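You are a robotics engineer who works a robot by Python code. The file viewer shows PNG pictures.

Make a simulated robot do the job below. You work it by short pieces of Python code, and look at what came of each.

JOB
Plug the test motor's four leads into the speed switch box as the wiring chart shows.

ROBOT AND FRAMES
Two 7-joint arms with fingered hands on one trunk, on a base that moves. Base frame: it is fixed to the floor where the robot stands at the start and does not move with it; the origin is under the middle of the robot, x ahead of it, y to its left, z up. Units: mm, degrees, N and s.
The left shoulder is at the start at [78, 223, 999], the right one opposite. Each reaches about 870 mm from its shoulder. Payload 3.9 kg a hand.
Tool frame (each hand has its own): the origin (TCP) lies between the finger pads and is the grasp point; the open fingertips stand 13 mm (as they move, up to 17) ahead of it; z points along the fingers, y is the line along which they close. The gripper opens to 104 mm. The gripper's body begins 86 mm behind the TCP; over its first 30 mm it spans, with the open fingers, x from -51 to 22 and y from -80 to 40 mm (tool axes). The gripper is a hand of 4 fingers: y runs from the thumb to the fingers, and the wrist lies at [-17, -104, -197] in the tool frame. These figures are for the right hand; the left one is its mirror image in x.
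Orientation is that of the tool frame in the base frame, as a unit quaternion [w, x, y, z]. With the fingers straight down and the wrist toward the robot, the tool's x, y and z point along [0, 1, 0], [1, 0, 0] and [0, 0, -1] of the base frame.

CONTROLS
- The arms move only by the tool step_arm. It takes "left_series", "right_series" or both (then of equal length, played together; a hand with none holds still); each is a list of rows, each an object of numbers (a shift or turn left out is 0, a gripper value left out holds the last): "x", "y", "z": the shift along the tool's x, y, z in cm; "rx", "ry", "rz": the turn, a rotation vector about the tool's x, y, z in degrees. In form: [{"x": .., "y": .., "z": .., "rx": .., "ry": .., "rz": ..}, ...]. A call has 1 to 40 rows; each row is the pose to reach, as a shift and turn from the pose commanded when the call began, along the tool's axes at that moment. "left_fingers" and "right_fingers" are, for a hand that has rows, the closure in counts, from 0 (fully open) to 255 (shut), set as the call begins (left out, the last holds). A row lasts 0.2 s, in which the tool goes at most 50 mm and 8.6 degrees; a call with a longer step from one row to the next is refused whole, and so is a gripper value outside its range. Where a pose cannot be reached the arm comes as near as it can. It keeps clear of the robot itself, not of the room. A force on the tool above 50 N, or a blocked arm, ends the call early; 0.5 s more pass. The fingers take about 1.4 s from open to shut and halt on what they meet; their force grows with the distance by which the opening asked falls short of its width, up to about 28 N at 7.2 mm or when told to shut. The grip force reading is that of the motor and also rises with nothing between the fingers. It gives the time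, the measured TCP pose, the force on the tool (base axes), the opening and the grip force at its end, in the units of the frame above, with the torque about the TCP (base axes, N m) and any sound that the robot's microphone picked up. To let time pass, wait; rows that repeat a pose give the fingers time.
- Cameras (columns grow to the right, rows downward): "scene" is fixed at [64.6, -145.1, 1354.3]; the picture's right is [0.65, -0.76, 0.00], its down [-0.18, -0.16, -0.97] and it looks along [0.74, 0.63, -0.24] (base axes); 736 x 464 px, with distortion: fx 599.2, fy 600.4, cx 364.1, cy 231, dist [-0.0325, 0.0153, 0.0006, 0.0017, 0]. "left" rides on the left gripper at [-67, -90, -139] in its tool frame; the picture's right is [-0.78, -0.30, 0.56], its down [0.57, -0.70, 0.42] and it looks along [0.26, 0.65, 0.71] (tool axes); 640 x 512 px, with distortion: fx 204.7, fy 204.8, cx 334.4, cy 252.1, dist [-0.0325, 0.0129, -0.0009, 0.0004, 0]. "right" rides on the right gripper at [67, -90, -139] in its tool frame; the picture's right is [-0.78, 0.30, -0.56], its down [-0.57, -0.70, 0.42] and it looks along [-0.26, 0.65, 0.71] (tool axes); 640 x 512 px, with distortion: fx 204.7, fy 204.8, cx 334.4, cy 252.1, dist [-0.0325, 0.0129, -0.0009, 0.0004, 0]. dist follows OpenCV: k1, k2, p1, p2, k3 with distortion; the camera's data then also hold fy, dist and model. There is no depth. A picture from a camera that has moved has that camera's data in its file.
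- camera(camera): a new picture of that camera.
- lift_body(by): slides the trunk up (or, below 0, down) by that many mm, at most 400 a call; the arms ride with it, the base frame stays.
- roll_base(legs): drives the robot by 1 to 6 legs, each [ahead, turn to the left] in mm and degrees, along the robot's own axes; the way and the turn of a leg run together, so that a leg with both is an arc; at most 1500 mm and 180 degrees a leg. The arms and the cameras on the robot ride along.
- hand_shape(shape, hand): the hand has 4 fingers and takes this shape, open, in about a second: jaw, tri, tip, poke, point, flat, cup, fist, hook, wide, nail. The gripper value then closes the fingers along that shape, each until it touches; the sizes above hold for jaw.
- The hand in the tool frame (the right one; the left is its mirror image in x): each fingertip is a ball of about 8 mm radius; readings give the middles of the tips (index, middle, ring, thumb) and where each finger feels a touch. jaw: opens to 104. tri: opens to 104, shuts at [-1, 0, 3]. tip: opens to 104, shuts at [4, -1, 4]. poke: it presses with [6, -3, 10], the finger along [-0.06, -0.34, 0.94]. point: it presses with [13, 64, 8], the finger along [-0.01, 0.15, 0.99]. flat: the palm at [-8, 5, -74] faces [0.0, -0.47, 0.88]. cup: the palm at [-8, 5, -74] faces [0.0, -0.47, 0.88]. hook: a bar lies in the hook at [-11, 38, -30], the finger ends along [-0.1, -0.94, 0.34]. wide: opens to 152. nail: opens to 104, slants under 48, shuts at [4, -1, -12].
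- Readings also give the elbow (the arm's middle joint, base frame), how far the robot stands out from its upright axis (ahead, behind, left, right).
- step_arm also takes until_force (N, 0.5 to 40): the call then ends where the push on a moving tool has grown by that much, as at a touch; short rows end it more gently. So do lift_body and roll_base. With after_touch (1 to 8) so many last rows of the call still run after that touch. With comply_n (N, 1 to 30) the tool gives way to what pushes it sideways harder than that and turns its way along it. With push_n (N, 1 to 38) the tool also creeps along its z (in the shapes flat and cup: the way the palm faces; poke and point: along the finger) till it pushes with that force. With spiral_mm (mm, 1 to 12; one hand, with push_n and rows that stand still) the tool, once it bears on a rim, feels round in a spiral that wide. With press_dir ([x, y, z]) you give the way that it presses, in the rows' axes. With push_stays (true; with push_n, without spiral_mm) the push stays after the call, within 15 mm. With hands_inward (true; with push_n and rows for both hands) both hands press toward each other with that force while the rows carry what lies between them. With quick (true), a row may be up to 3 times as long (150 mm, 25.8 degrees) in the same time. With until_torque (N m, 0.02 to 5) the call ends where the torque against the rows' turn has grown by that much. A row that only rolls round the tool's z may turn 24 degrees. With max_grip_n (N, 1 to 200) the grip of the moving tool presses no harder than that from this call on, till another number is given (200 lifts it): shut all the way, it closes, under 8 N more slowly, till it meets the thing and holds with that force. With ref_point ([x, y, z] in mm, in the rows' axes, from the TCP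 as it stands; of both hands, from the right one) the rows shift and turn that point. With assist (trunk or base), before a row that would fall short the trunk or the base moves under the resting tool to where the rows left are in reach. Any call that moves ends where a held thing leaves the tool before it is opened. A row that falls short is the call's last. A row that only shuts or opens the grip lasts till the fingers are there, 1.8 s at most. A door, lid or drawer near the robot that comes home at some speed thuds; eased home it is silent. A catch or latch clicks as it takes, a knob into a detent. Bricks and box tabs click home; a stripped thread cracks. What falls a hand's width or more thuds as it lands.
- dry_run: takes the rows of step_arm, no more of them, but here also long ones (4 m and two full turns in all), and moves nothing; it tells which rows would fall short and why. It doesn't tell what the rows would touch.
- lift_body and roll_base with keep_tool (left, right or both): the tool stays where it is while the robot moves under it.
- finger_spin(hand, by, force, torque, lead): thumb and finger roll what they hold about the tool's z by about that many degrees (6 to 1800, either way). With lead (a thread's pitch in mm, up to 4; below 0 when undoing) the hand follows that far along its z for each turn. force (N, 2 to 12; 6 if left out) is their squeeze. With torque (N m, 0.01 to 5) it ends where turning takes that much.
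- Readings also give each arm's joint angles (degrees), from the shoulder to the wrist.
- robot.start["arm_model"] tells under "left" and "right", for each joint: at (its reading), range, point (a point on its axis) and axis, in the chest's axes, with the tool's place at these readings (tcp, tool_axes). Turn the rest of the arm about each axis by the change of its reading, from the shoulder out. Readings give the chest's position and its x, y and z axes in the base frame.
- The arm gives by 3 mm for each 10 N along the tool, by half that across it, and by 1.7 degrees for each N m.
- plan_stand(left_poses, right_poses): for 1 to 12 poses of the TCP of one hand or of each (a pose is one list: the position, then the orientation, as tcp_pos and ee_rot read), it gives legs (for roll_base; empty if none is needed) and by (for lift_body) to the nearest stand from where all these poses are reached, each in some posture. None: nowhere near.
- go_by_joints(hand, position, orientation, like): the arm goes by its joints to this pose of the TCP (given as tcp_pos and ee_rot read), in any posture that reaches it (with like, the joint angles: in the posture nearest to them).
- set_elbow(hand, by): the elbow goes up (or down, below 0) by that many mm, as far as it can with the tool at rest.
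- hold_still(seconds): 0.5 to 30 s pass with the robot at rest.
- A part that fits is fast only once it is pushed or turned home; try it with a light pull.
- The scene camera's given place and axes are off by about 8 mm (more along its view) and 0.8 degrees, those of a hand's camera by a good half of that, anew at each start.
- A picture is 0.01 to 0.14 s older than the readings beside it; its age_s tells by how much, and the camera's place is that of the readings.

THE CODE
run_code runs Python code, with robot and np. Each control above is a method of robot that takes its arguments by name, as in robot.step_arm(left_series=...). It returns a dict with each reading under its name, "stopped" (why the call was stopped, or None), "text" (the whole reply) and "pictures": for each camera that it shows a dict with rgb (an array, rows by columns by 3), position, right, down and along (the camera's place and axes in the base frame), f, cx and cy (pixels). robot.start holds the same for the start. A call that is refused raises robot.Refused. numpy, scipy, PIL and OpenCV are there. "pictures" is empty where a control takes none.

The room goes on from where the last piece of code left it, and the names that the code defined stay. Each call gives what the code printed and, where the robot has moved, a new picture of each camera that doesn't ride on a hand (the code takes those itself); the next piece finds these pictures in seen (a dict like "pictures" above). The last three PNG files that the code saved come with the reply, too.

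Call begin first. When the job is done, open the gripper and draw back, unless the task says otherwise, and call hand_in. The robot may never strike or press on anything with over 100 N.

Request:
begin()

```text
The code runs in /workdir/runs/start0.
time_s: 0.0
left_tcp_pos: [393.5, 460.7, 1187.7]
left_ee_rot: [0.0, 0.708, 0.707, 0.0]
left_ft_force: [0.6, 0.6, 0.7]
left_wrist_torque: [-0.01, -0.01, 0.02]
left_finger_gap: 103.5
left_grip_force: 0.1
left_shape: jaw
left_fingertips: [[-12.6, 59.0, 3.3], [10.8, 59.7, 4.4], [35.5, 60.4, -0.5], [0.6, -60.1, 1.2]]
left_joint angles: [23.0, 101.6, 37.6, 97.0, 101.7, -111.1, 19.9]
left_elbow: [101.6, 497.0, 1084.2]
right_tcp_pos: [523.2, 34.5, 1259.6]
right_ee_rot: [0.0, 0.708, 0.706, -0.001]
right_ft_force: [1.4, 0.5, -0.1]
right_wrist_torque: [0.0, 0.0, 0.0]
right_finger_gap: 103.6
right_grip_force: 0.0
right_shape: jaw
right_fingertips: [[12.5, 59.6, 2.7], [-10.6, 60.7, 4.5], [-35.2, 59.1, 0.1], [0.5, -59.9, 1.7]]
right_joint angles: [130.7, 33.7, -57.9, 44.0, -100.1, 108.0, -141.6]
right_elbow: [291.7, -212.1, 1231.5]
trunk travel left (down, up): [-450.0, 490.0]
robot x, y, heading: [1.7, -0.3, 0.0]
stands out: [600.0, 235.0, 563.0, 289.0]
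chest position: [1.3, 0.3, 997.0]
chest axes: [[1.0, 0.0, -0.0001], [0.0, 1.0, -0.0002], [0.0001, 0.0002, 1.0]]
at 0 s; pictures: scene
```

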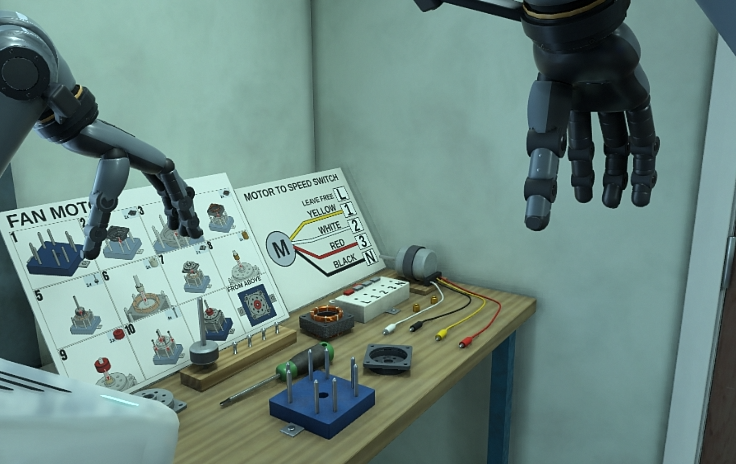

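```python
from PIL import Image
import cv2, json
print(robot.start.keys())
print(json.dumps(robot.start['arm_model'],default=str)[:4000])
def save(p,name,scale=1,box=None):
    im=Image.fromarray(p['rgb'] if isinstance(p,dict) else p)
    if box: im=im.crop(box)
    if scale!=1: im=im.resize((int(im.width*scale),int(im.height*scale)),Image.LANCZOS)
    im.save(name)
s=robot.start['pictures']['scene']
print({k:v for k,v in s.items() if k!='rgb'})
save(s,'a.png',4,(230,150,550,400))
l=robot.camera(camera='left')['pictures']['left']
r=robot.camera(camera='right')['pictures']['right']
print({k:v for k,v in l.items() if k!='rgb'})
save(l,'b.png',1.5);save(r,'c.png',1.5)
```

```text
dict_keys(['stopped', 'text', 'time_s', 'left_tcp_pos', 'left_ee_rot', 'left_ft_force', 'left_wrist_torque', 'left_finger_gap', 'left_grip_force', 'left_shape', 'left_fingertips', 'left_joint angles', 'left_elbow', 'right_tcp_pos', 'right_ee_rot', 'right_ft_force', 'right_wrist_torque', 'right_finger_gap', 'right_grip_force', 'right_shape', 'right_fingertips', 'right_joint angles', 'right_elbow', 'trunk travel left (down, up)', 'robot x, y, heading', 'stands out', 'chest position', 'chest axes', 'pictures', 'arm_model'])
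{"left": {"at": [22.99, 101.58, 37.6, 97.01, 101.68, -111.11, 19.89], "range": [[-66.0, 170.0], [-23.0, 147.0], [-147.0, 147.0], [2.0, 144.0], [-164.0, 164.0], [-115.0, 115.0], [-172.0, 172.0]], "point": [[69.9, 153.4, 0.1], [77.9, 222.4, 1.7], [81.2, 307.2, 19.7], [103.6, 499.1, 87.2], [159.2, 492.6, 185.4], [288.1, 476.9, 387.0], [321.2, 476.9, 343.1]], "axis": [[0.0, -0.9553, -0.2957], [0.9205, -0.1155, 0.3733], [-0.0382, -0.9773, -0.2083], [0.8698, 0.0702, -0.4885], [-0.4837, 0.3176, -0.8156], [-0.2719, -0.9403, -0.2049], [-0.6019, 0.0001, 0.7986]], "slides": [false, false, false, false, false, false, false], "tcp": [392.5, 460.1, 190.5], "tool_axes": [[0.0002, 1.0, 0.0001], [1.0, -0.0002, 0.0001], [0.0001, 0.0001, -1.0]]}, "right": {"at": [130.66, 33.67, -57.88, 43.96, -100.07, 107.96, -141.57], "range": [[-66.0, 170.0], [-23.0, 147.0], [-147.0, 147.0], [2.0, 144.0], [-164.0, 164.0], [-115.0, 115.0], [-172.0, 172.0]], "point": [[69.9, -153.7, 0.1], [85.4, -213.2, 32.5], [148.5, -220.7, 91.5], [290.9, -210.2, 238.1], [354.1, -167.6, 321.6], [418.4, 17.6, 459.7], [451.5, 17.6, 415.7]], "axis": [[0.0, -0.9554, 0.2954], [0.6516, -0.2241, -0.7247], [0.7274, -0.0864, 0.6808], [-0.6663, -0.3263, 0.6705], [0.4096, 0.5912, 0.6948], [-0.497, 0.7833, -0.3735], [0.6014, 0.0007, -0.7989]], "slides": [false, false, false, false, false, false, false], "tcp": [522.8, 34.5, 263.1], "tool_axes": [[-0.0005, 1.0, 0.0005], [1.0, 0.0005, -0.0005], [-0.0005, 0.0005, -1.0]]}}
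{'position': array([  64.6, -145.1, 1354.3]), 'right': array([ 0.6494, -0.7604,  0.    ]), 'down': array([-0.1842, -0.1573, -0.9702]), 'along': array([ 0.7378,  0.6301, -0.2423]), 'f': 599.2, 'cx': 364.1, 'cy': 231.0, 'fy': 600.4, 'dist': array([-0.0325,  0.0153,  0.0006,  0.0017,  0.    ]), 'model': 'radial', 'age_s': 0.125}
{'position': array([ 303.1,  392.8, 1326.6]), 'right': array([-0.2977, -0.7767, -0.5551]), 'down': array([-0.702 ,  0.5721, -0.4241]), 'along': array([ 0.647 ,  0.2634, -0.7155]), 'f': 204.7, 'cx': 334.4, 'cy': 252.1, 'fy': 204.8, 'dist': array([-0.0325,  0.0129, -0.0009,  0.0004,  0.    ]), 'model': 'radial', 'age_s': 0.111}
at 0 s; pictures: a.png, b.png, c.png
```

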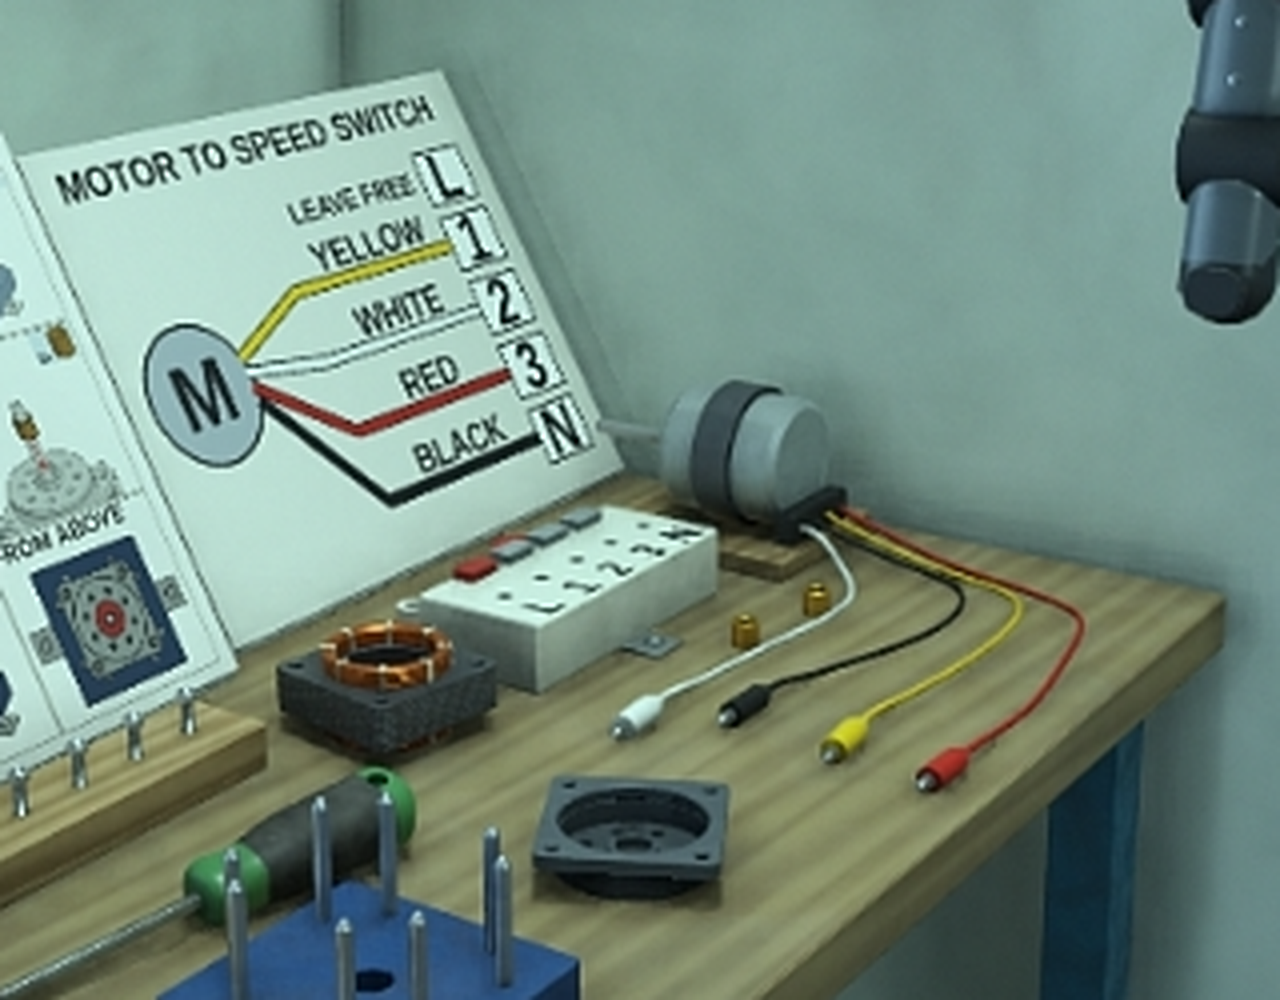

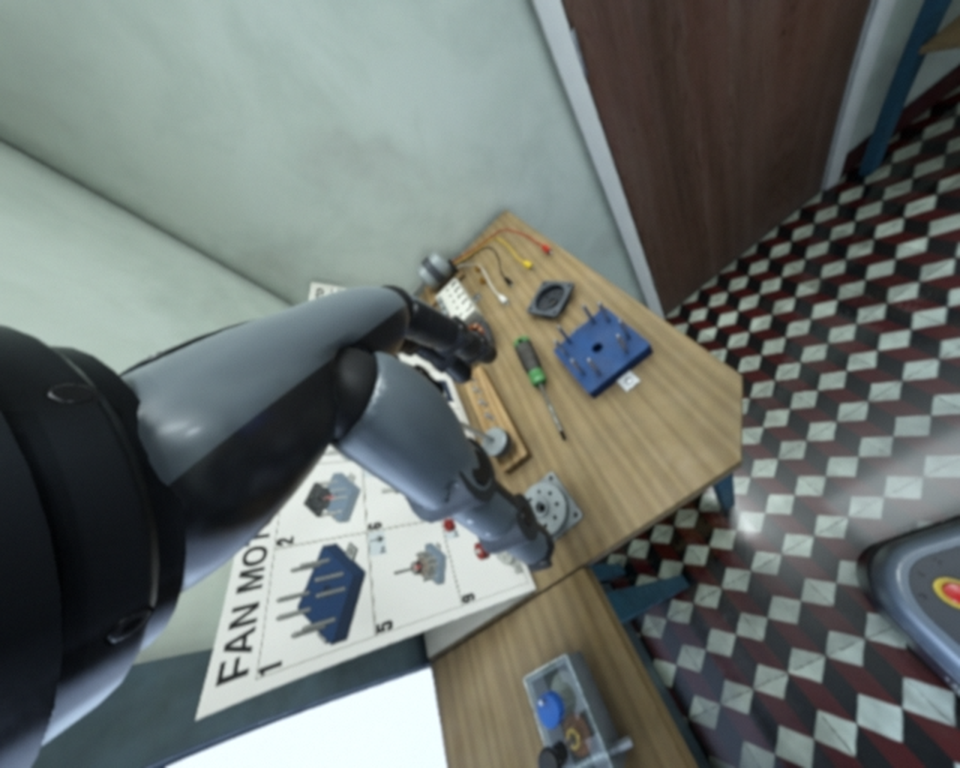

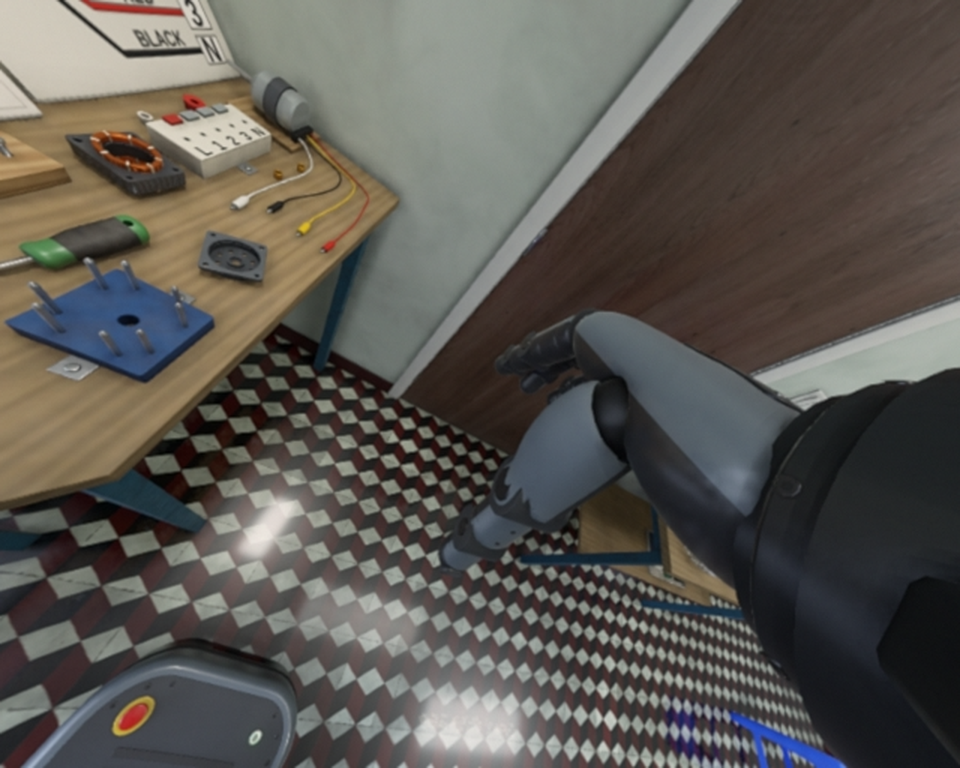

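```python
from scipy.spatial.transform import Rotation as Rot
def K(p): return np.array([[p['f'],0,p['cx']],[0,p.get('fy',p['f']),p['cy']],[0,0,1.]])
def Rc(p): return np.array([p['right'],p['down'],p['along']],float).T
def ray(p,uv):
    n=cv2.undistortPoints(np.array([[uv]],float),K(p),np.array(p['dist'],float))[0,0]
    d=Rc(p)@np.array([n[0],n[1],1.]); return np.array(p['position'],float),d/np.linalg.norm(d)
def proj(p,X):
    X=np.atleast_2d(np.array(X,float)); c=(X-p['position'])@Rc(p)
    return cv2.projectPoints(c,np.zeros(3),np.zeros(3),K(p),np.array(p['dist'],float))[0][:,0]
def tri(obs):
    A=np.zeros((3,3));b=np.zeros(3);rs=[ray(p,uv) for p,uv in obs]
    for o,d in rs:
        M=np.eye(3)-np.outer(d,d);A+=M;b+=M@o
    X=np.linalg.solve(A,b)
    return X,[round(float(np.linalg.norm(np.cross(X-o,d))),1) for o,d in rs]
def onz(p,uv,z):
    o,d=ray(p,uv); return o+d*(z-o[2])/d[2]
np.set_printoptions(precision=1,suppress=True,linewidth=150)
s0,l0,r0=s,l,r
def S(u,v): return (230+u/4-0.4,150+v/4-0.4)
def L(u,v): return (u/1.5,v/1.5)
pts={'red':[S(942,770),L(546,249),L(329,246)],'yellow':[S(845,738),L(527,264),L(305,229)],'black':[S(745,705),L(508,281),L(276,207)],'white':[S(640,715),L(503,298),L(240,203)],
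'tablecorner':[S(1224,597),L(506,211),L(399,200)],'bluehole':[S(375,981),L(598,347),L(129,320)]}
for k,v in pts.items(): print(k,tri(list(zip([s,l,r],v))))
print('boxcorner',tri([(s,S(538,628)),(r,L(197,163))]))
print('boxcorner2',tri([(s,S(716,528)),(r,L(271,135))]))
print('boxcorner3',tri([(s,S(420,598)),(r,L(146,123))]))
for n,uv in {'chamf1':L(742,377),'chamf2':L(742,460),'edge':L(600,565)}.items(): print(n,onz(l,uv,850))
save(r,'a.png',5,(80,30,280,190))
```

```text
red (array([873.5, 333.6, 932.2]), [7.3, 3.2, 7.8])
yellow (array([872.7, 381.1, 933. ]), [7.2, 4.6, 8.1])
black (array([871.3, 434. , 933.9]), [8.2, 3.1, 7.8])
white (array([829.2, 460.4, 936.7]), [8.4, 4.6, 8.5])
tablecorner (array([1146.6,  340.2,  923.5]), [13.5, 2.3, 11.9])
bluehole (array([579.6, 374. , 947.2]), [5.6, 2.9, 5.9])
boxcorner (array([799.4, 492.4, 979.7]), [8.0, 8.0])
boxcorner2 (array([951.7, 509.2, 980.7]), [7.4, 7.4])
boxcorner3 (array([808.9, 569.1, 972.1]), [6.4, 6.4])
chamf1 [473.4 246.1 850. ]
chamf2 [385.3 318.2 850. ]
edge [351.3 542.8 850. ]
at 0 s; pictures: a.png
```

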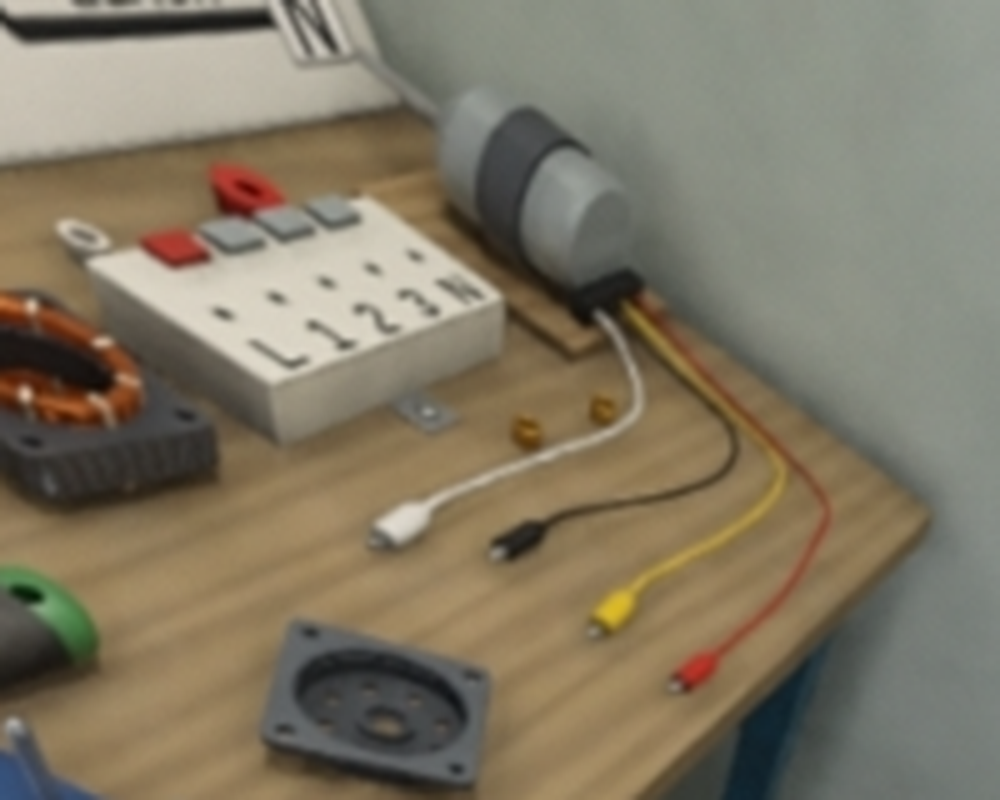

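```python
for n,uv in {'chamf1':L(742,377),'chamf2':L(742,460),'edge':L(600,565),'corner':L(506,211),'mid':L(660,320)}.items(): print('L',n,onz(l,uv,930))
for n,uv in {'chamf1':L(118,474),'chamf2':L(0,503),'corner':L(399,200),'mid':L(260,338)}.items(): print('R',n,onz(r,uv,930))
for n,uv in {'leg far':L(320,368),'leg near':L(196,530),'leg2':L(0,548),'doorframe':L(395,398),'door bottom':L(505,452),'wall':L(280,325),'tab2 leg':L(522,561),'tab2 leg b':L(643,604),'blue':L(735,716),'base1':L(290,690),'base2':L(190,642)}.items(): print('R floor',n,onz(r,uv,0))
print('chart top right',onz(s,S(440,72),1150), 'bottom right', onz(s,S(622,468),930), 'bottom left',onz(s,S(240,650),930))
print('motor',tri([(s,S(803,440)),(r,L(24+80*1.5+600*0.3-24,30*1.5+225*0.3))]))
```

```text
L chamf1 [444.8 270.8 930. ]
L chamf2 [371.5 330.7 930. ]
L edge [343.2 517.6 930. ]
L corner [1132.9  343.3  930. ]
L mid [572.  285.7 930. ]
R chamf1 [446.6 264.4 930. ]
R chamf2 [401.9 301.2 930. ]
R corner [1121.1  341.2  930. ]
R mid [646.9 285.3 930. ]
R floor leg far [1101.8  396.7    0. ]
R floor leg near [423.9 321.    0. ]
R floor leg2 [269.  611.7   0. ]
R floor doorframe [1179.1   54.4    0. ]
R floor door bottom [1266.6 -609.3    0. ]
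R floor wall [1171.7  640.7    0. ]
R floor tab2 leg [ 802.1 -892.5    0. ]
R floor tab2 leg b [  908.5 -1820.4     0. ]
R floor blue [  602.6 -2678.6     0. ]
R floor base1 [ 170.9 -182.     0. ]
R floor base2 [202.3 131.2   0. ]
chart top right [1132.6  845.7 1150. ] bottom right [1125.5  695.7  930. ] bottom left [782.5 654.1 930. ]
motor (array([1017.8,  507.1, 1010.1]), [9.3, 9.3])
at 0 s; pictures: none, as the robot has not moved
```

```python
from scipy.optimize import least_squares
AM=robot.start['arm_model']
def fk(hand,q):
    m=AM[hand];R=np.eye(3);t=np.zeros(3);P=[]
    for i in range(7):
        p=np.array(m['point'][i]);a=np.array(m['axis'][i]);a=a/np.linalg.norm(a)
        P.append(R@p+t)
        Ri=Rot.from_rotvec(a*np.radians(q[i]-m['at'][i])).as_matrix()
        t=R@(p-Ri@p)+t;R=R@Ri
    return R@np.array(m['tcp'])+t,R@np.array(m['tool_axes']).T,np.array(P)
def Rz(a): return Rot.from_euler('z',a,degrees=True).as_matrix()
def Ry(a): return Rot.from_euler('y',a,degrees=True).as_matrix()
def Rx(a): return Rot.from_euler('x',a,degrees=True).as_matrix()
def ik(hand,pos,R,chest,q0,w=0.02,qref=None):
    cp,cR=chest;p=cR.T@(np.array(pos)-cp);Rt=cR.T@R
    rg=np.array(AM[hand]['range']);qref=np.array(q0 if qref is None else qref,float)
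    def f(q):
        a,b,_=fk(hand,q)
        return np.r_[a-p,300*Rot.from_matrix(b@Rt.T).as_rotvec(),w*(q-qref)]
    r_=least_squares(f,np.clip(q0,rg[:,0]+1,rg[:,1]-1),bounds=(rg[:,0],rg[:,1]),max_nfev=60)
    q=r_.x;_,_,P=fk(hand,q)
    return q,np.linalg.norm(r_.fun[:6]),P@cR.T+cp,np.min(np.minimum(q-rg[:,0],rg[:,1]-q))
def toolR(y,z):
    y=np.array(y,float);z=np.array(z,float);z/=np.linalg.norm(z);y-=z*(y@z);y/=np.linalg.norm(y)
    return np.array([np.cross(y,z),y,z]).T
def wallgap(p): return (1135-0.109*(p[1]-345)-p[0])*0.994
Rpick=toolR([0,1,0],[-.707,0,-.707]);Rins=toolR([0,1,0],[.707,0,-.707])
import time
t0=time.time()
for (bx,by,h,lift) in [(620,-100,90,300),(560,-80,70,300),(520,-30,50,300),(620,-100,90,450),(560,-80,70,450)]:
    ch=(np.array([bx,by,997.+lift]),Rz(h))
    print(bx,by,h,lift)
    for n,p,R in [('pickR',[873,334,937],Rz(20)@Rpick),('pickW',[830,460,937],Rz(10)@Rpick),('insN',[935,545,990],Rz(6)@Rins),('ins1',[850,535,990],Rz(6)@Rins),('ins1y45',[850,535,990],Rz(50)@Rins)]:
        q,e,P,mg=ik('right',p,R,ch,[20,30,0,80,0,0,0])
        print('  ',n,q,round(e,1),'elbow',P[3],'gap',round(wallgap(P[3])),round(wallgap(P[5])),'margin',round(mg))
print(time.time()-t0)
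```

```text
620 -100 90 300
   pickR [-12.1  34.3   8.5 113.   84.7 -73.7  -3.3] 0.0 elbow [1009.5  -63.1 1061. ] gap 169 90 margin 31
   pickW [  6.   28.3  -0.6  99.5  70.2 -65.2   8.4] 0.0 elbow [ 978.6   31.6 1047. ] gap 189 133 margin 44
   insN [ 20.4  11.4 -14.1  88.5 -29.9 -73.1  -0.5] 0.0 elbow [ 884.4  104.1 1040.3] gap 275 305 margin 34
   ins1 [ 21.7   3.  -19.6  86.5 -38.3 -77.8   3.6] 0.0 elbow [ 839.1  106.2 1037.9] gap 320 390 margin 26
   ins1y45 [ 14.5  39.4 -30.3 109.3   7.2 -53.  -16.2] 0.0 elbow [1010.5   68.4 1079.2] gap 154 282 margin 35
560 -80 70 300
   pickR [ 11.9  30.1  -6.9  96.5  83.7 -81.8  -8.7] 0.0 elbow [ 954.6  -52.1 1057.1] gap 222 90 margin 33
   pickW [ 26.2  13.4  -6.2  79.7  65.5 -75.4  -3.2] 0.0 elbow [ 897.    45.3 1058. ] gap 269 133 margin 36
   insN [ 33.5   2.9 -24.7  72.5 -26.6 -64.6  -2.3] 0.0 elbow [ 841.5   90.7 1069.2] gap 319 305 margin 26
   ins1 [ 31.6  -4.8 -29.4  73.1 -34.4 -69.9   2.1] 0.0 elbow [ 800.    88.4 1063.3] gap 361 390 margin 18
   ins1y45 [ 31.5  29.  -43.2  96.6  16.4 -47.8 -26.5] 0.0 elbow [ 954.3   41.9 1088.6] gap 212 282 margin 47
520 -30 50 300
   pickR [ 27.8  15.7 -14.7  81.   77.8 -91.6 -16.4] 0.0 elbow [ 888.2  -25.8 1063.7] gap 286 90 margin 23
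   pickW [ 40.5  -3.2  -6.8  60.3  58.9 -81.6 -15. ] 0.0 elbow [ 836.2   71.2 1093.3] gap 327 133 margin 20
   insN [ 40.9  -8.9 -33.6  60.9 -24.2 -56.9  -5.4] 0.0 elbow [ 797.4   86.3 1093.2] gap 364 305 margin 14
   ins1 [ 35.4 -14.9 -39.3  64.8 -31.8 -63.1  -1. ] 0.0 elbow [ 758.3   79.  1080.6] gap 403 390 margin 8
   ins1y45 [ 42.4  17.2 -53.9  88.1  25.5 -43.7 -36. ] 0.0 elbow [ 905.4   27.3 1102.5] gap 263 282 margin 40
620 -100 90 450
   pickR [ -5.9  22.2   6.   86.8  78.6 -71.4 -25.9] 0.0 elbow [ 955.7  -32.4 1179.2] gap 219 90 margin 44
   pickW [ 11.4  14.7   5.6  70.9  67.8 -61.7 -18.5] 0.0 elbow [ 915.6   60.2 1179.6] gap 249 133 margin 38
   insN [ 17.8   9.3 -17.   65.2 -40.5 -54.2  18.5] 0.0 elbow [ 874.6   90.5 1182.7] gap 286 305 margin 32
   ins1 [ 19.1   3.5 -23.4  63.9 -45.2 -61.1  24. ] 0.0 elbow [ 841.5   93.5 1182.1] gap 319 390 margin 27
   ins1y45 [  9.2  26.6 -31.8  85.7  -8.3 -31.8 -14.2] 0.0 elbow [ 956.3   44.3 1189.2] gap 210 282 margin 50
560 -80 70 450
   pickR [ 16.4  19.4  -7.2  66.7  78.  -76.8 -32.5] 0.1 elbow [ 914.4  -11.5 1193.2] gap 258 90 margin 38
   pickW [ 38.2   3.3  10.7  37.   58.7 -67.2 -35.5] 0.0 elbow [ 863.3  107.6 1238. ] gap 296 133 margin 26
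   insN [ 33.5   0.6 -28.5  44.8 -39.6 -44.3  20. ] 0.0 elbow [ 828.3   92.4 1218.3] gap 332 305 margin 24
   ins1 [ 31.3  -5.3 -33.8  46.9 -43.8 -51.8  24.6] 0.0 elbow [ 795.5   86.8 1212.1] gap 365 390 margin 18
   ins1y45 [ 26.6  19.9 -47.5  72.6   4.2 -26.1 -23.3] 0.0 elbow [ 908.9   34.3 1207.7] gap 258 282 margin 43
4.688822031021118
at 0 s; pictures: none, as the robot has not moved
```

```python
st={}
def upd(o):
    for k,v in o.items():
        if k not in('pictures',): st[k]=v
    return o
def q2R(q): return Rot.from_quat([q[1],q[2],q[3],q[0]]).as_matrix()
def R2q(R):
    x,y,z,w=Rot.from_matrix(R).as_quat(); return [float(w),float(x),float(y),float(z)]
def pose(h): return np.array(st[h+'_tcp_pos'],float),q2R(st[h+'_ee_rot'])
def chest(): return np.array(st['chest position'],float),np.array(st['chest axes'],float).T
o=upd(robot.lift_body(by=400));print(o['text'])
ch=chest()
Rr=toolR([0.5,0,0.866],[0.866,0,-0.5]);
Rr=toolR([0.94,0,0.34],[0.34,0,-0.94])
for h,p in [('right',[380,-200,1200]),('left',[380,200,1250])]:
    print(ik(h,p,Rr,ch,[0,20,0,90,0,0,0]))
```

```text
time_s: 5.3
left_tcp_pos: [393.3, 461.2, 1586.7]
left_ee_rot: [0.0, 0.708, 0.707, 0.0]
left_ft_force: [-0.1, 0.7, -0.6]
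left_wrist_torque: [0.0, 0.03, 0.01]
left_finger_gap: 103.5
left_grip_force: 0.1
left_shape: jaw
left_fingertips: [[-12.6, 59.0, 3.3], [10.8, 59.7, 4.4], [35.5, 60.4, -0.5], [0.6, -60.1, 1.2]]
left_joint angles: [22.3, 101.7, 38.1, 97.0, 101.7, -110.9, 19.8]
left_elbow: [103.4, 499.2, 1485.4]
right_tcp_pos: [522.8, 35.7, 1658.5]
right_ee_rot: [-0.001, 0.708, 0.706, -0.001]
right_ft_force: [0.3, 0.3, 0.0]
right_wrist_torque: [0.0, 0.0, 0.02]
right_finger_gap: 103.6
right_grip_force: 0.0
right_shape: jaw
right_fingertips: [[12.5, 59.6, 2.7], [-10.6, 60.7, 4.5], [-34.5, 60.1, -0.1], [0.5, -59.9, 1.7]]
right_joint angles: [130.6, 33.7, -57.9, 44.0, -100.0, 108.0, -141.5]
right_elbow: [291.4, -208.2, 1632.9]
trunk travel left (down, up): [-850.0, 90.0]
robot x, y, heading: [1.7, -0.3, 0.0]
stands out: [600.0, 235.0, 563.0, 288.0]
chest position: [0.4, -0.1, 1397.5]
chest axes: [[1.0, 0.0, 0.0], [0.0, 1.0, -0.0003], [0.0, 0.0003, 1.0]]
(array([-66. , 114.7,  21.7, 144. , -24.6, -47.3, 126.4]), np.float64(77.41243359835337), array([[  70.3, -153.8, 1397.6],
       [  51.6, -219.7, 1409.3],
       [  62. , -300.5, 1439.2],
       [ 107.4, -493.8, 1488.5],
       [ 161.7, -442. , 1403.9],
       [ 258.5, -253.7, 1291.4],
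       [ 305.9, -248.4, 1263.9]]), np.float64(1.4210854715202004e-14))
(array([-66. , 108.7,  31.3, 144. , -13. , -40.3, 115.5]), np.float64(106.06963212096976), array([[  70.3,  153.3, 1397.6],
       [  51.6,  219.2, 1409.2],
       [  53.6,  301.8, 1435.7],
       [  83. ,  499.1, 1481.2],
       [ 153.8,  445.5, 1411.3],
       [ 286. ,  262.8, 1329.8],
       [ 333.6,  255.9, 1303. ]]), np.float64(1.4210854715202004e-14))
at 5 s; pictures: scene
```

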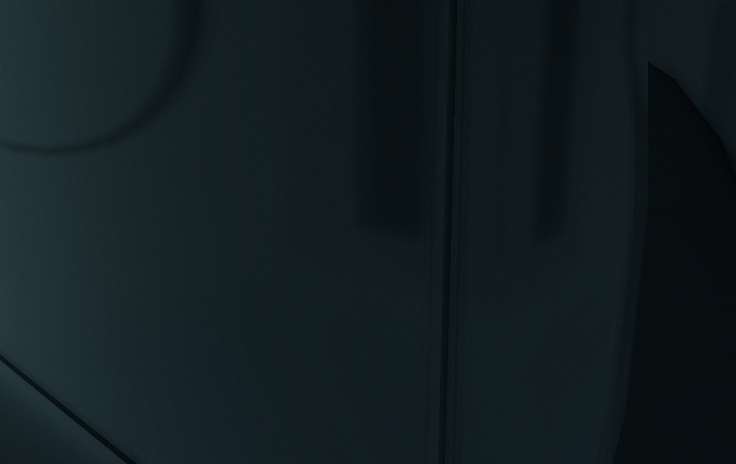

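```python
print({k:v for k,v in seen['scene'].items() if k!='rgb'})
for h in ['right','left']:
  for q in [[-20,25,0,110,0,-30,0],[-25,25,0,120,0,-45,0],[-25,25,0,120,45,-45,0],[-25,25,0,120,-45,-45,0],[-25,25,0,120,0,45,0]]:
    p,R,P=fk(h,q);print(h,q,p+ch[0],np.round(R.T,2).tolist(),P[3]+ch[0],P[5]+ch[0])
```

```text
{'position': array([  64.6, -145.1, 1354.3]), 'right': array([ 0.6, -0.8,  0. ]), 'down': array([-0.2, -0.2, -1. ]), 'along': array([ 0.7,  0.6, -0.2]), 'f': 599.2, 'cx': 364.1, 'cy': 231.0, 'fy': 600.4, 'dist': array([-0.,  0.,  0.,  0.,  0.]), 'model': 'radial', 'age_s': 0.126}
right [-20, 25, 0, 110, 0, -30, 0] [ 509.2 -431.7  999. ] [[-0.05, 0.91, -0.41], [0.92, 0.2, 0.34], [0.39, -0.36, -0.84]] [  -6.7 -343.  1143.5] [ 336.7 -396.4 1136.3]
right [-25, 25, 0, 120, 0, -45, 0] [ 458.1 -424.  1006.3] [[-0.06, 0.91, -0.41], [0.97, 0.14, 0.19], [0.23, -0.39, -0.89]] [ -32.5 -340.7 1151. ] [ 312.7 -378.2 1169.3]
right [-25, 25, 0, 120, 45, -45, 0] [ 448.2 -287.6  967.9] [[-0.1, 0.93, 0.35], [0.98, 0.04, 0.19], [0.16, 0.37, -0.92]] [ -32.5 -340.7 1151. ] [ 315.6 -379.3 1122.3]
right [-25, 25, 0, 120, -45, -45, 0] [ 457.1 -493.9 1130. ] [[0.02, 0.36, -0.93], [0.97, 0.22, 0.11], [0.24, -0.91, -0.34]] [ -32.5 -340.7 1151. ] [ 307.7 -344.2 1201.6]
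right [-25, 25, 0, 120, 0, 45, 0] [ 478.9 -293.9 1292.2] [[-0.06, 0.91, -0.41], [-0.23, 0.39, 0.89], [0.97, 0.14, 0.19]] [ -32.5 -340.7 1151. ] [ 312.7 -378.2 1169.3]
left [-20, 25, 0, 110, 0, -30, 0] [509.1 431.5 999.1] [[0.05, 0.91, 0.42], [0.92, -0.2, 0.34], [0.39, 0.37, -0.84]] [  -6.6  342.6 1143.5] [ 336.8  396.1 1136.3]
left [-25, 25, 0, 120, 0, -45, 0] [ 458.1  423.9 1006.4] [[0.06, 0.91, 0.41], [0.97, -0.14, 0.19], [0.23, 0.39, -0.89]] [ -32.4  340.3 1151. ] [ 312.7  377.9 1169.4]
left [-25, 25, 0, 120, 45, -45, 0] [448.1 287.5 967.9] [[0.1, 0.93, -0.35], [0.98, -0.04, 0.19], [0.16, -0.37, -0.92]] [ -32.4  340.3 1151. ] [ 315.6  379.1 1122.3]
left [-25, 25, 0, 120, -45, -45, 0] [ 456.9  493.6 1130.2] [[-0.02, 0.36, 0.93], [0.97, -0.22, 0.11], [0.24, 0.91, -0.34]] [ -32.4  340.3 1151. ] [ 307.7  343.9 1201.6]
left [-25, 25, 0, 120, 0, 45, 0] [ 478.9  293.6 1292.1] [[0.06, 0.91, 0.41], [-0.23, -0.39, 0.89], [0.97, -0.15, 0.19]] [ -32.4  340.3 1151. ] [ 312.7  377.9 1169.4]
at 5 s; pictures: none, as the robot has not moved
```

```python
q=[-10,15,-15,128,20,-45,0]
for h in ['right','left']:
    p,R,P=fk(h,q);print(h,q,p+ch[0],np.round(R.T,2).tolist(),P[3]+ch[0],P[5]+ch[0])
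p,R,P=fk('right',q)
try:
    o=upd(robot.go_by_joints(hand='right',position=(p+ch[0]).tolist(),orientation=R2q(R),like=q));print(o['text'])
except robot.Refused as e: print('ref',e)
l=robot.camera(camera='left')['pictures']['left'];r=robot.camera(camera='right')['pictures']['right']
save(l,'b.png',1.5);save(r,'c.png',1.5)
```

```text
right [-10, 15, -15, 128, 20, -45, 0] [ 541.1 -140.3 1113.2] [[-0.39, 0.92, 0.11], [0.8, 0.28, 0.53], [0.45, 0.29, -0.84]] [  44.9 -290.7 1116. ] [ 374.5 -242.1 1221.4]
left [-10, 15, -15, 128, 20, -45, 0] [ 541.1  140.1 1113. ] [[0.39, 0.92, -0.11], [0.8, -0.28, 0.53], [0.45, -0.29, -0.84]] [  45.1  290.3 1116. ] [ 374.6  241.8 1221.4]
ref it found no way there; nothing moved
at 5 s; pictures: scene, b.png, c.png
```

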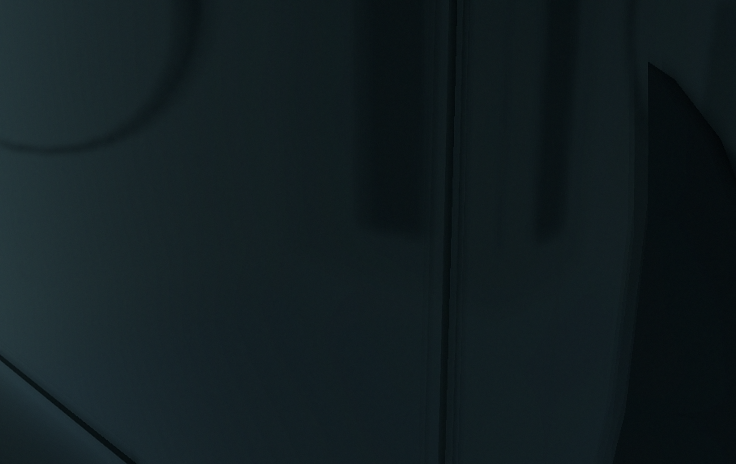

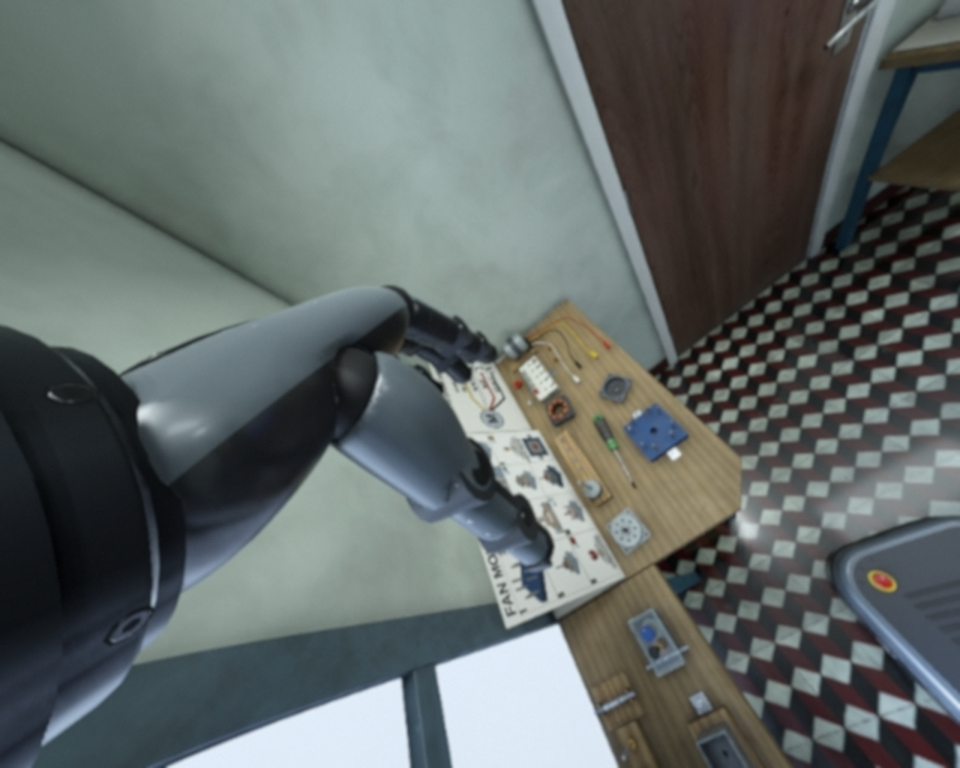

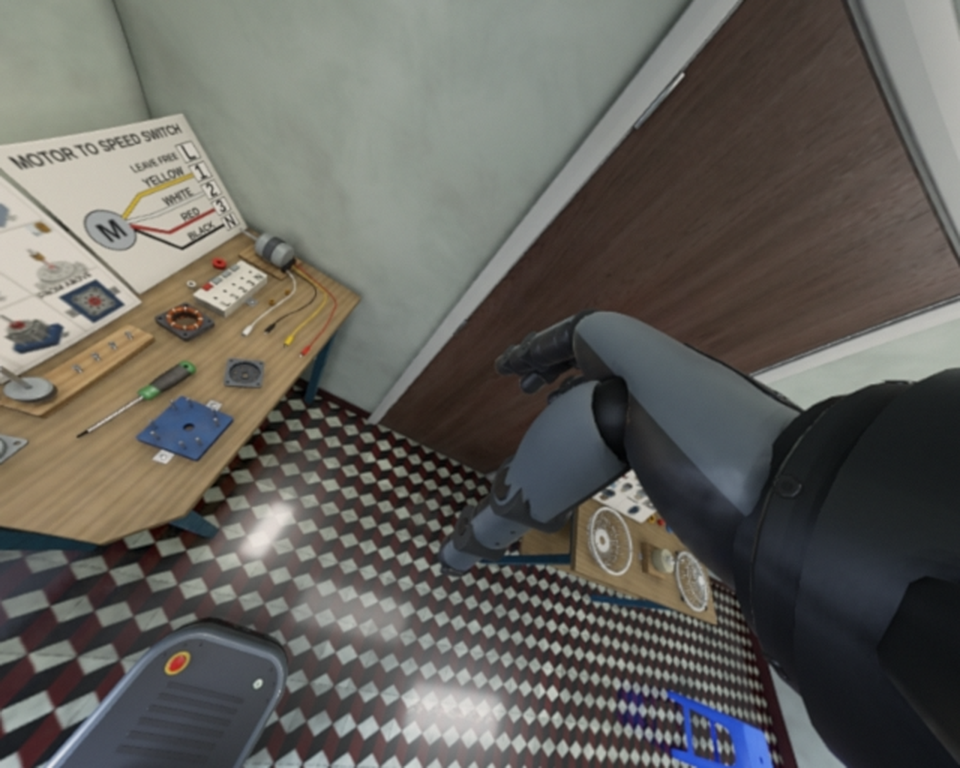

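```python
q0=np.array(st['right_joint angles']);q1=np.array([10,25,-15,115,20,-45,0.])
for t in np.linspace(0,1,9):
    qq=q0+(q1-q0)*t;p,R,P=fk('right',qq);print(round(t,2),qq,p+ch[0],P[3]+ch[0],P[5]+ch[0])
q0l=np.array(st['left_joint angles']);q1l=np.array([-5,30,0,125,30,-55,0.])
for t in np.linspace(0,1,9):
    qq=q0l+(q1l-q0l)*t;p,R,P=fk('left',qq);print(round(t,2),qq,p+ch[0],P[3]+ch[0],P[5]+ch[0])
```

```text
0.0 [ 130.6   33.7  -57.9   44.  -100.   108.  -141.5] [ 523.2   34.2 1660.1] [ 291.5 -210.5 1635.4] [ 419.2   17.3 1856.9]
0.12 [ 115.5   32.6  -52.5   52.9  -85.    88.9 -123.8] [ 534.3  133.3 1597. ] [ 338.2 -225.3 1574.6] [ 471.8   16.6 1776.8]
0.25 [ 100.4   31.5  -47.2   61.8  -70.    69.8 -106.1] [ 517.3  194.9 1589.9] [ 367.6 -243.2 1504.2] [ 508.8    0.5 1699.4]
0.38 [ 85.4  30.4 -41.8  70.6 -55.   50.6 -88.4] [ 526.2  194.7 1623.1] [ 377.6 -262.9 1428.6] [ 534.   -28.4 1624.7]
0.5 [ 70.3  29.4 -36.5  79.5 -40.   31.5 -70.8] [ 584.8  133.4 1641.7] [ 367.3 -282.8 1352.8] [ 548.6  -67.2 1550.7]
0.62 [ 55.2  28.3 -31.1  88.4 -25.   12.4 -53.1] [ 668.6   35.9 1594.7] [ 337.2 -301.5 1281.8] [ 551.  -112.4 1476.3]
0.75 [ 40.2  27.2 -25.7  97.2 -10.   -6.8 -35.4] [ 726.6  -62.5 1473.2] [ 289.1 -317.3 1220.2] [ 538.8 -160.4 1402.6]
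0.88 [ 25.1  26.1 -20.4 106.1   5.  -25.9 -17.7] [ 719.9 -134.1 1312.5] [ 226.  -329.  1172.4] [ 510.1 -207.6 1332.8]
1.0 [ 10.  25. -15. 115.  20. -45.   0.] [ 642.7 -169.2 1164. ] [ 152.1 -335.6 1141.5] [ 464.9 -250.5 1271.9]
0.0 [  22.3  101.7   38.1   97.   101.7 -110.9   19.8] [ 393.2  460.3 1587.8] [ 103.3  499.  1485. ] [ 288.7  476.8 1784.2]
0.12 [  18.9   92.7   33.3  100.5   92.7 -103.9   17.3] [ 446.4  482.5 1518. ] [ 118.7  507.3 1439.5] [ 340.6  500.3 1713.7]
0.25 [ 15.5  83.8  28.6 104.   83.8 -96.9  14.9] [ 489.1  492.5 1442.4] [ 128.2  508.5 1391.4] [ 381.4  510.7 1637. ]
0.38 [ 12.1  74.8  23.8 107.5  74.8 -89.9  12.4] [ 521.3  488.6 1365.8] [ 131.5  502.3 1342.5] [ 410.3  508.  1558.4]
0.5 [  8.7  65.8  19.1 111.   65.8 -83.    9.9] [ 543.8  470.6 1293.3] [ 128.9  488.7 1294.5] [ 427.1  493.  1482.2]
0.62 [  5.2  56.9  14.3 114.5  56.9 -76.    7.4] [ 557.8  439.3 1229.6] [ 120.9  468.  1249.3] [ 432.8  467.2 1412.4]
0.75 [  1.8  47.9   9.5 118.   47.9 -69.    4.9] [ 564.8  396.8 1179.3] [ 108.2  440.5 1208.6] [ 428.8  432.7 1352.5]
0.88 [ -1.6  39.    4.8 121.5  39.  -62.    2.5] [ 566.6  346.8 1146. ] [  92.1  406.8 1173.7] [ 417.1  392.4 1305.3]
1.0 [ -5.  30.   0. 125.  30. -55.   0.] [ 564.7  294.1 1132.2] [  73.7  367.8 1145.8] [ 399.8  349.4 1272.2]
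at 5 s; pictures: none, as the robot has not moved
```

```python
def gj(h,qq):
    cp,cR=chest();p,R,P=fk(h,qq)
    o=upd(robot.go_by_joints(hand=h,position=(cR@p+cp).tolist(),orientation=R2q(cR@R),like=[float(x) for x in qq]))
    print(h,o['stopped'],st[h+'_joint angles'],st[h+'_tcp_pos'])
    return o
try:
    for t in [0.25,0.5,0.75,1]: gj('right',q0+(q1-q0)*t)
    for t in [0.5,0.9]: gj('left',q0l+(q1l-q0l)*t)
except robot.Refused as e: print('ref',e)
print(st['text'])
def cam(h): 
    o=robot.camera(camera=h); return o['pictures'][h]
l=cam('left');r=cam('right')
save(l,'b.png',1.5);save(r,'c.png',1.5)
```

```text
right None [116.1, 42.0, -80.1, 66.1, -37.3, 55.6, -115.6] [518.3, 194.9, 1589.2]
ref it found no way there; nothing moved
time_s: 7.3
left_tcp_pos: [392.1, 460.9, 1587.0]
left_ee_rot: [0.0, 0.708, 0.707, 0.0]
left_ft_force: [-0.1, 0.4, 0.3]
left_wrist_torque: [-0.01, 0.01, 0.0]
left_finger_gap: 103.5
left_grip_force: 0.0
left_shape: jaw
left_fingertips: [[-12.6, 59.0, 3.3], [10.8, 59.7, 4.4], [35.5, 60.4, -0.5], [0.6, -60.1, 1.2]]
left_joint angles: [22.3, 101.9, 38.0, 96.8, 101.9, -110.9, 19.7]
left_elbow: [102.5, 497.9, 1483.0]
right_tcp_pos: [518.3, 194.9, 1589.2]
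right_ee_rot: [-0.516, 0.583, 0.606, 0.163]
right_ft_force: [0.1, 0.6, 1.2]
right_wrist_torque: [-0.02, -0.03, 0.01]
right_finger_gap: 103.4
right_grip_force: 0.1
right_shape: jaw
right_fingertips: [[12.5, 59.6, 2.7], [-10.6, 60.7, 4.5], [-34.5, 60.1, -0.1], [0.5, -59.9, 1.7]]
right_joint angles: [116.1, 42.0, -80.1, 66.1, -37.3, 55.6, -115.6]
right_elbow: [333.3, -269.4, 1573.6]
trunk travel left (down, up): [-850.0, 90.0]
robot x, y, heading: [1.7, -0.3, 0.0]
stands out: [606.0, 235.0, 563.0, 339.0]
chest position: [0.5, -0.3, 1397.0]
chest axes: [[1.0, 0.0, -0.0001], [0.0, 1.0, -0.0001], [0.0001, 0.0001, 1.0]]
at 7 s; pictures: scene, b.png, c.png
```

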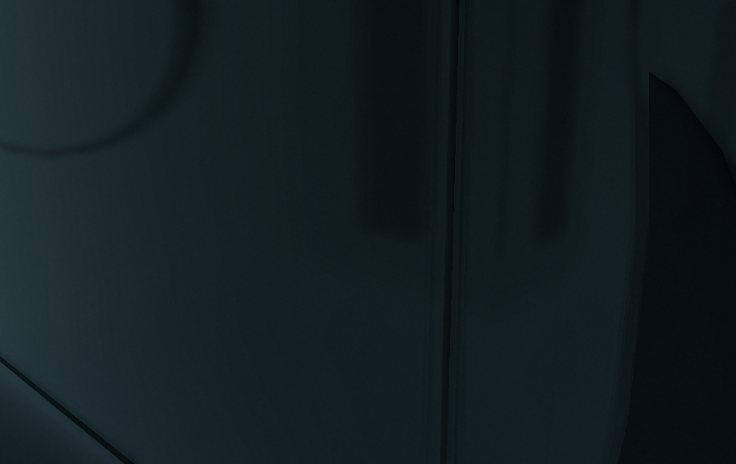

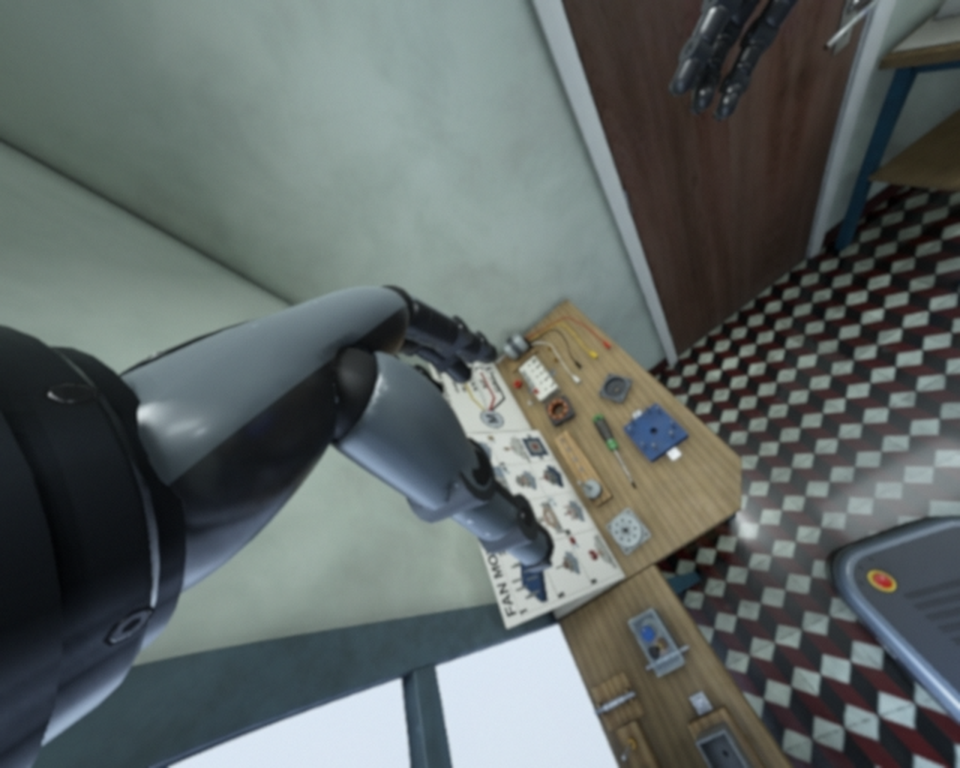

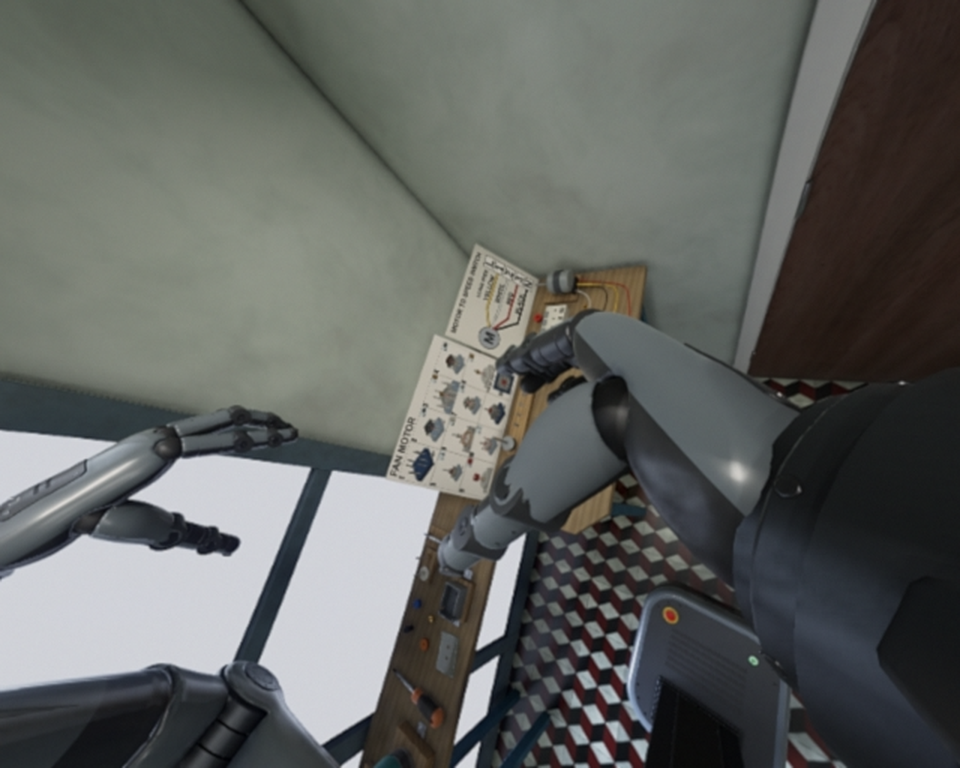

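```python
from scipy.spatial.transform import Slerp
def rows_to(h,wps,mm=30,deg=6,start=None):
    p0,R0=pose(h) if start is None else start
    rows=[];pa,Ra=p0,R0
    for pb,Rb in wps:
        pb=np.array(pb,float);Rb=Ra if Rb is None else Rb
        rv=Rot.from_matrix(Ra.T@Rb).as_rotvec()
        n=max(1,int(np.ceil(max(np.linalg.norm(pb-pa)/mm,np.degrees(np.linalg.norm(rv))/deg))))
        for i in range(1,n+1):
            p=pa+(pb-pa)*i/n;R=Ra@Rot.from_rotvec(rv*i/n).as_matrix()
            d=R0.T@(p-p0)/10;r_=np.degrees(Rot.from_matrix(R0.T@R).as_rotvec())
            rows.append(dict(zip(['x','y','z','rx','ry','rz'],[float(x) for x in np.r_[d,r_]])))
        pa,Ra=pb,Rb
    return rows
def brief(h):
    print(h,'stop:',st['stopped'],'pos',st[h+'_tcp_pos'],'F',st[h+'_ft_force'],'gap',st[h+'_finger_gap'],'grip',st[h+'_grip_force'],'q',st[h+'_joint angles'],'elb',st[h+'_elbow'])
def mv(h,p,R=None,mm=30,deg=6,fingers=None,quiet=False,**kw):
    rows=rows_to(h,[(p,R)],mm,deg)
    a={h+'_series':rows}
    if fingers is not None:a[h+'_fingers']=int(fingers)
    o=upd(robot.step_arm(**a,**kw))
    if not quiet: brief(h)
    return o
def dry(h,wps,mm=100,deg=20):
    o=robot.dry_run(**{h+'_series':rows_to(h,wps,mm,deg)});print(o['text']);return o
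for t in [0.75,0.62,0.88,1]:
    try:
        gj('right',q0+(q1-q0)*t);print('ok',t);break
    except robot.Refused as e: print('ref',t,e)
```

```text
ref 0.75 it found no way there; nothing moved
ref 0.62 it found no way there; nothing moved
right None [46.6, 63.0, -55.9, 98.9, -43.3, -22.7, 73.8] [717.8, -136.4, 1305.3]
ok 0.88
at 11 s; pictures: scene
```

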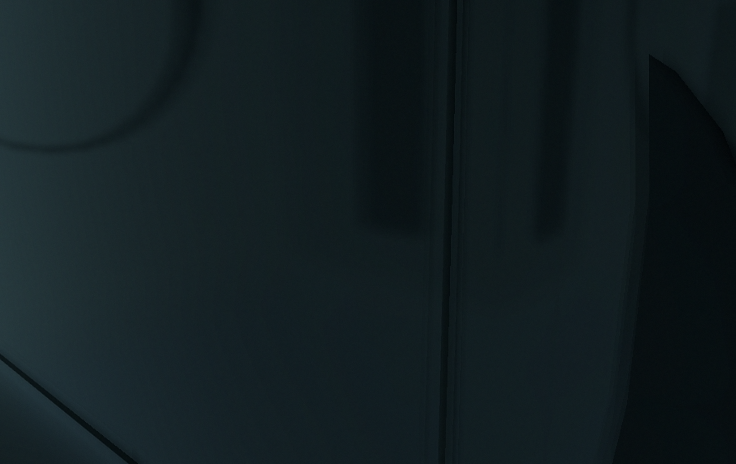

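```python
print(st['right_elbow'])
_,Rr,_=fk('right',[-10,15,-15,128,20,-45,0])
dry('right',[([530,-120,1180],Rr)])
mv('right',[530,-120,1180],Rr)
_,Rl,_=fk('left',[-5,30,0,125,30,-55,0.])
dry('left',[([540,280,1200],Rl)])
```

```text
[254.6, -445.1, 1327.5]
every row is in reach
right fingertips at the last pose, as now bent (base frame): [[575.0, -92.0, 1210.0], [585.0, -112.0, 1207.0], [592.0, -135.0, 1208.0], [483.0, -136.0, 1147.0]]
right stop: None pos [531.0, -119.5, 1179.8] F [0.0, 0.2, -0.1] gap 103.4 grip 0.1 q [23.8, 79.1, -54.3, 132.0, -15.9, -33.1, 95.1] elb [156.5, -494.2, 1336.4]
every row is in reach
left fingertips at the last pose, as now bent (base frame): [[590.0, 253.0, 1221.0], [597.0, 274.0, 1221.0], [602.0, 298.0, 1226.0], [488.0, 296.0, 1176.0]]
at 14 s; pictures: scene
```

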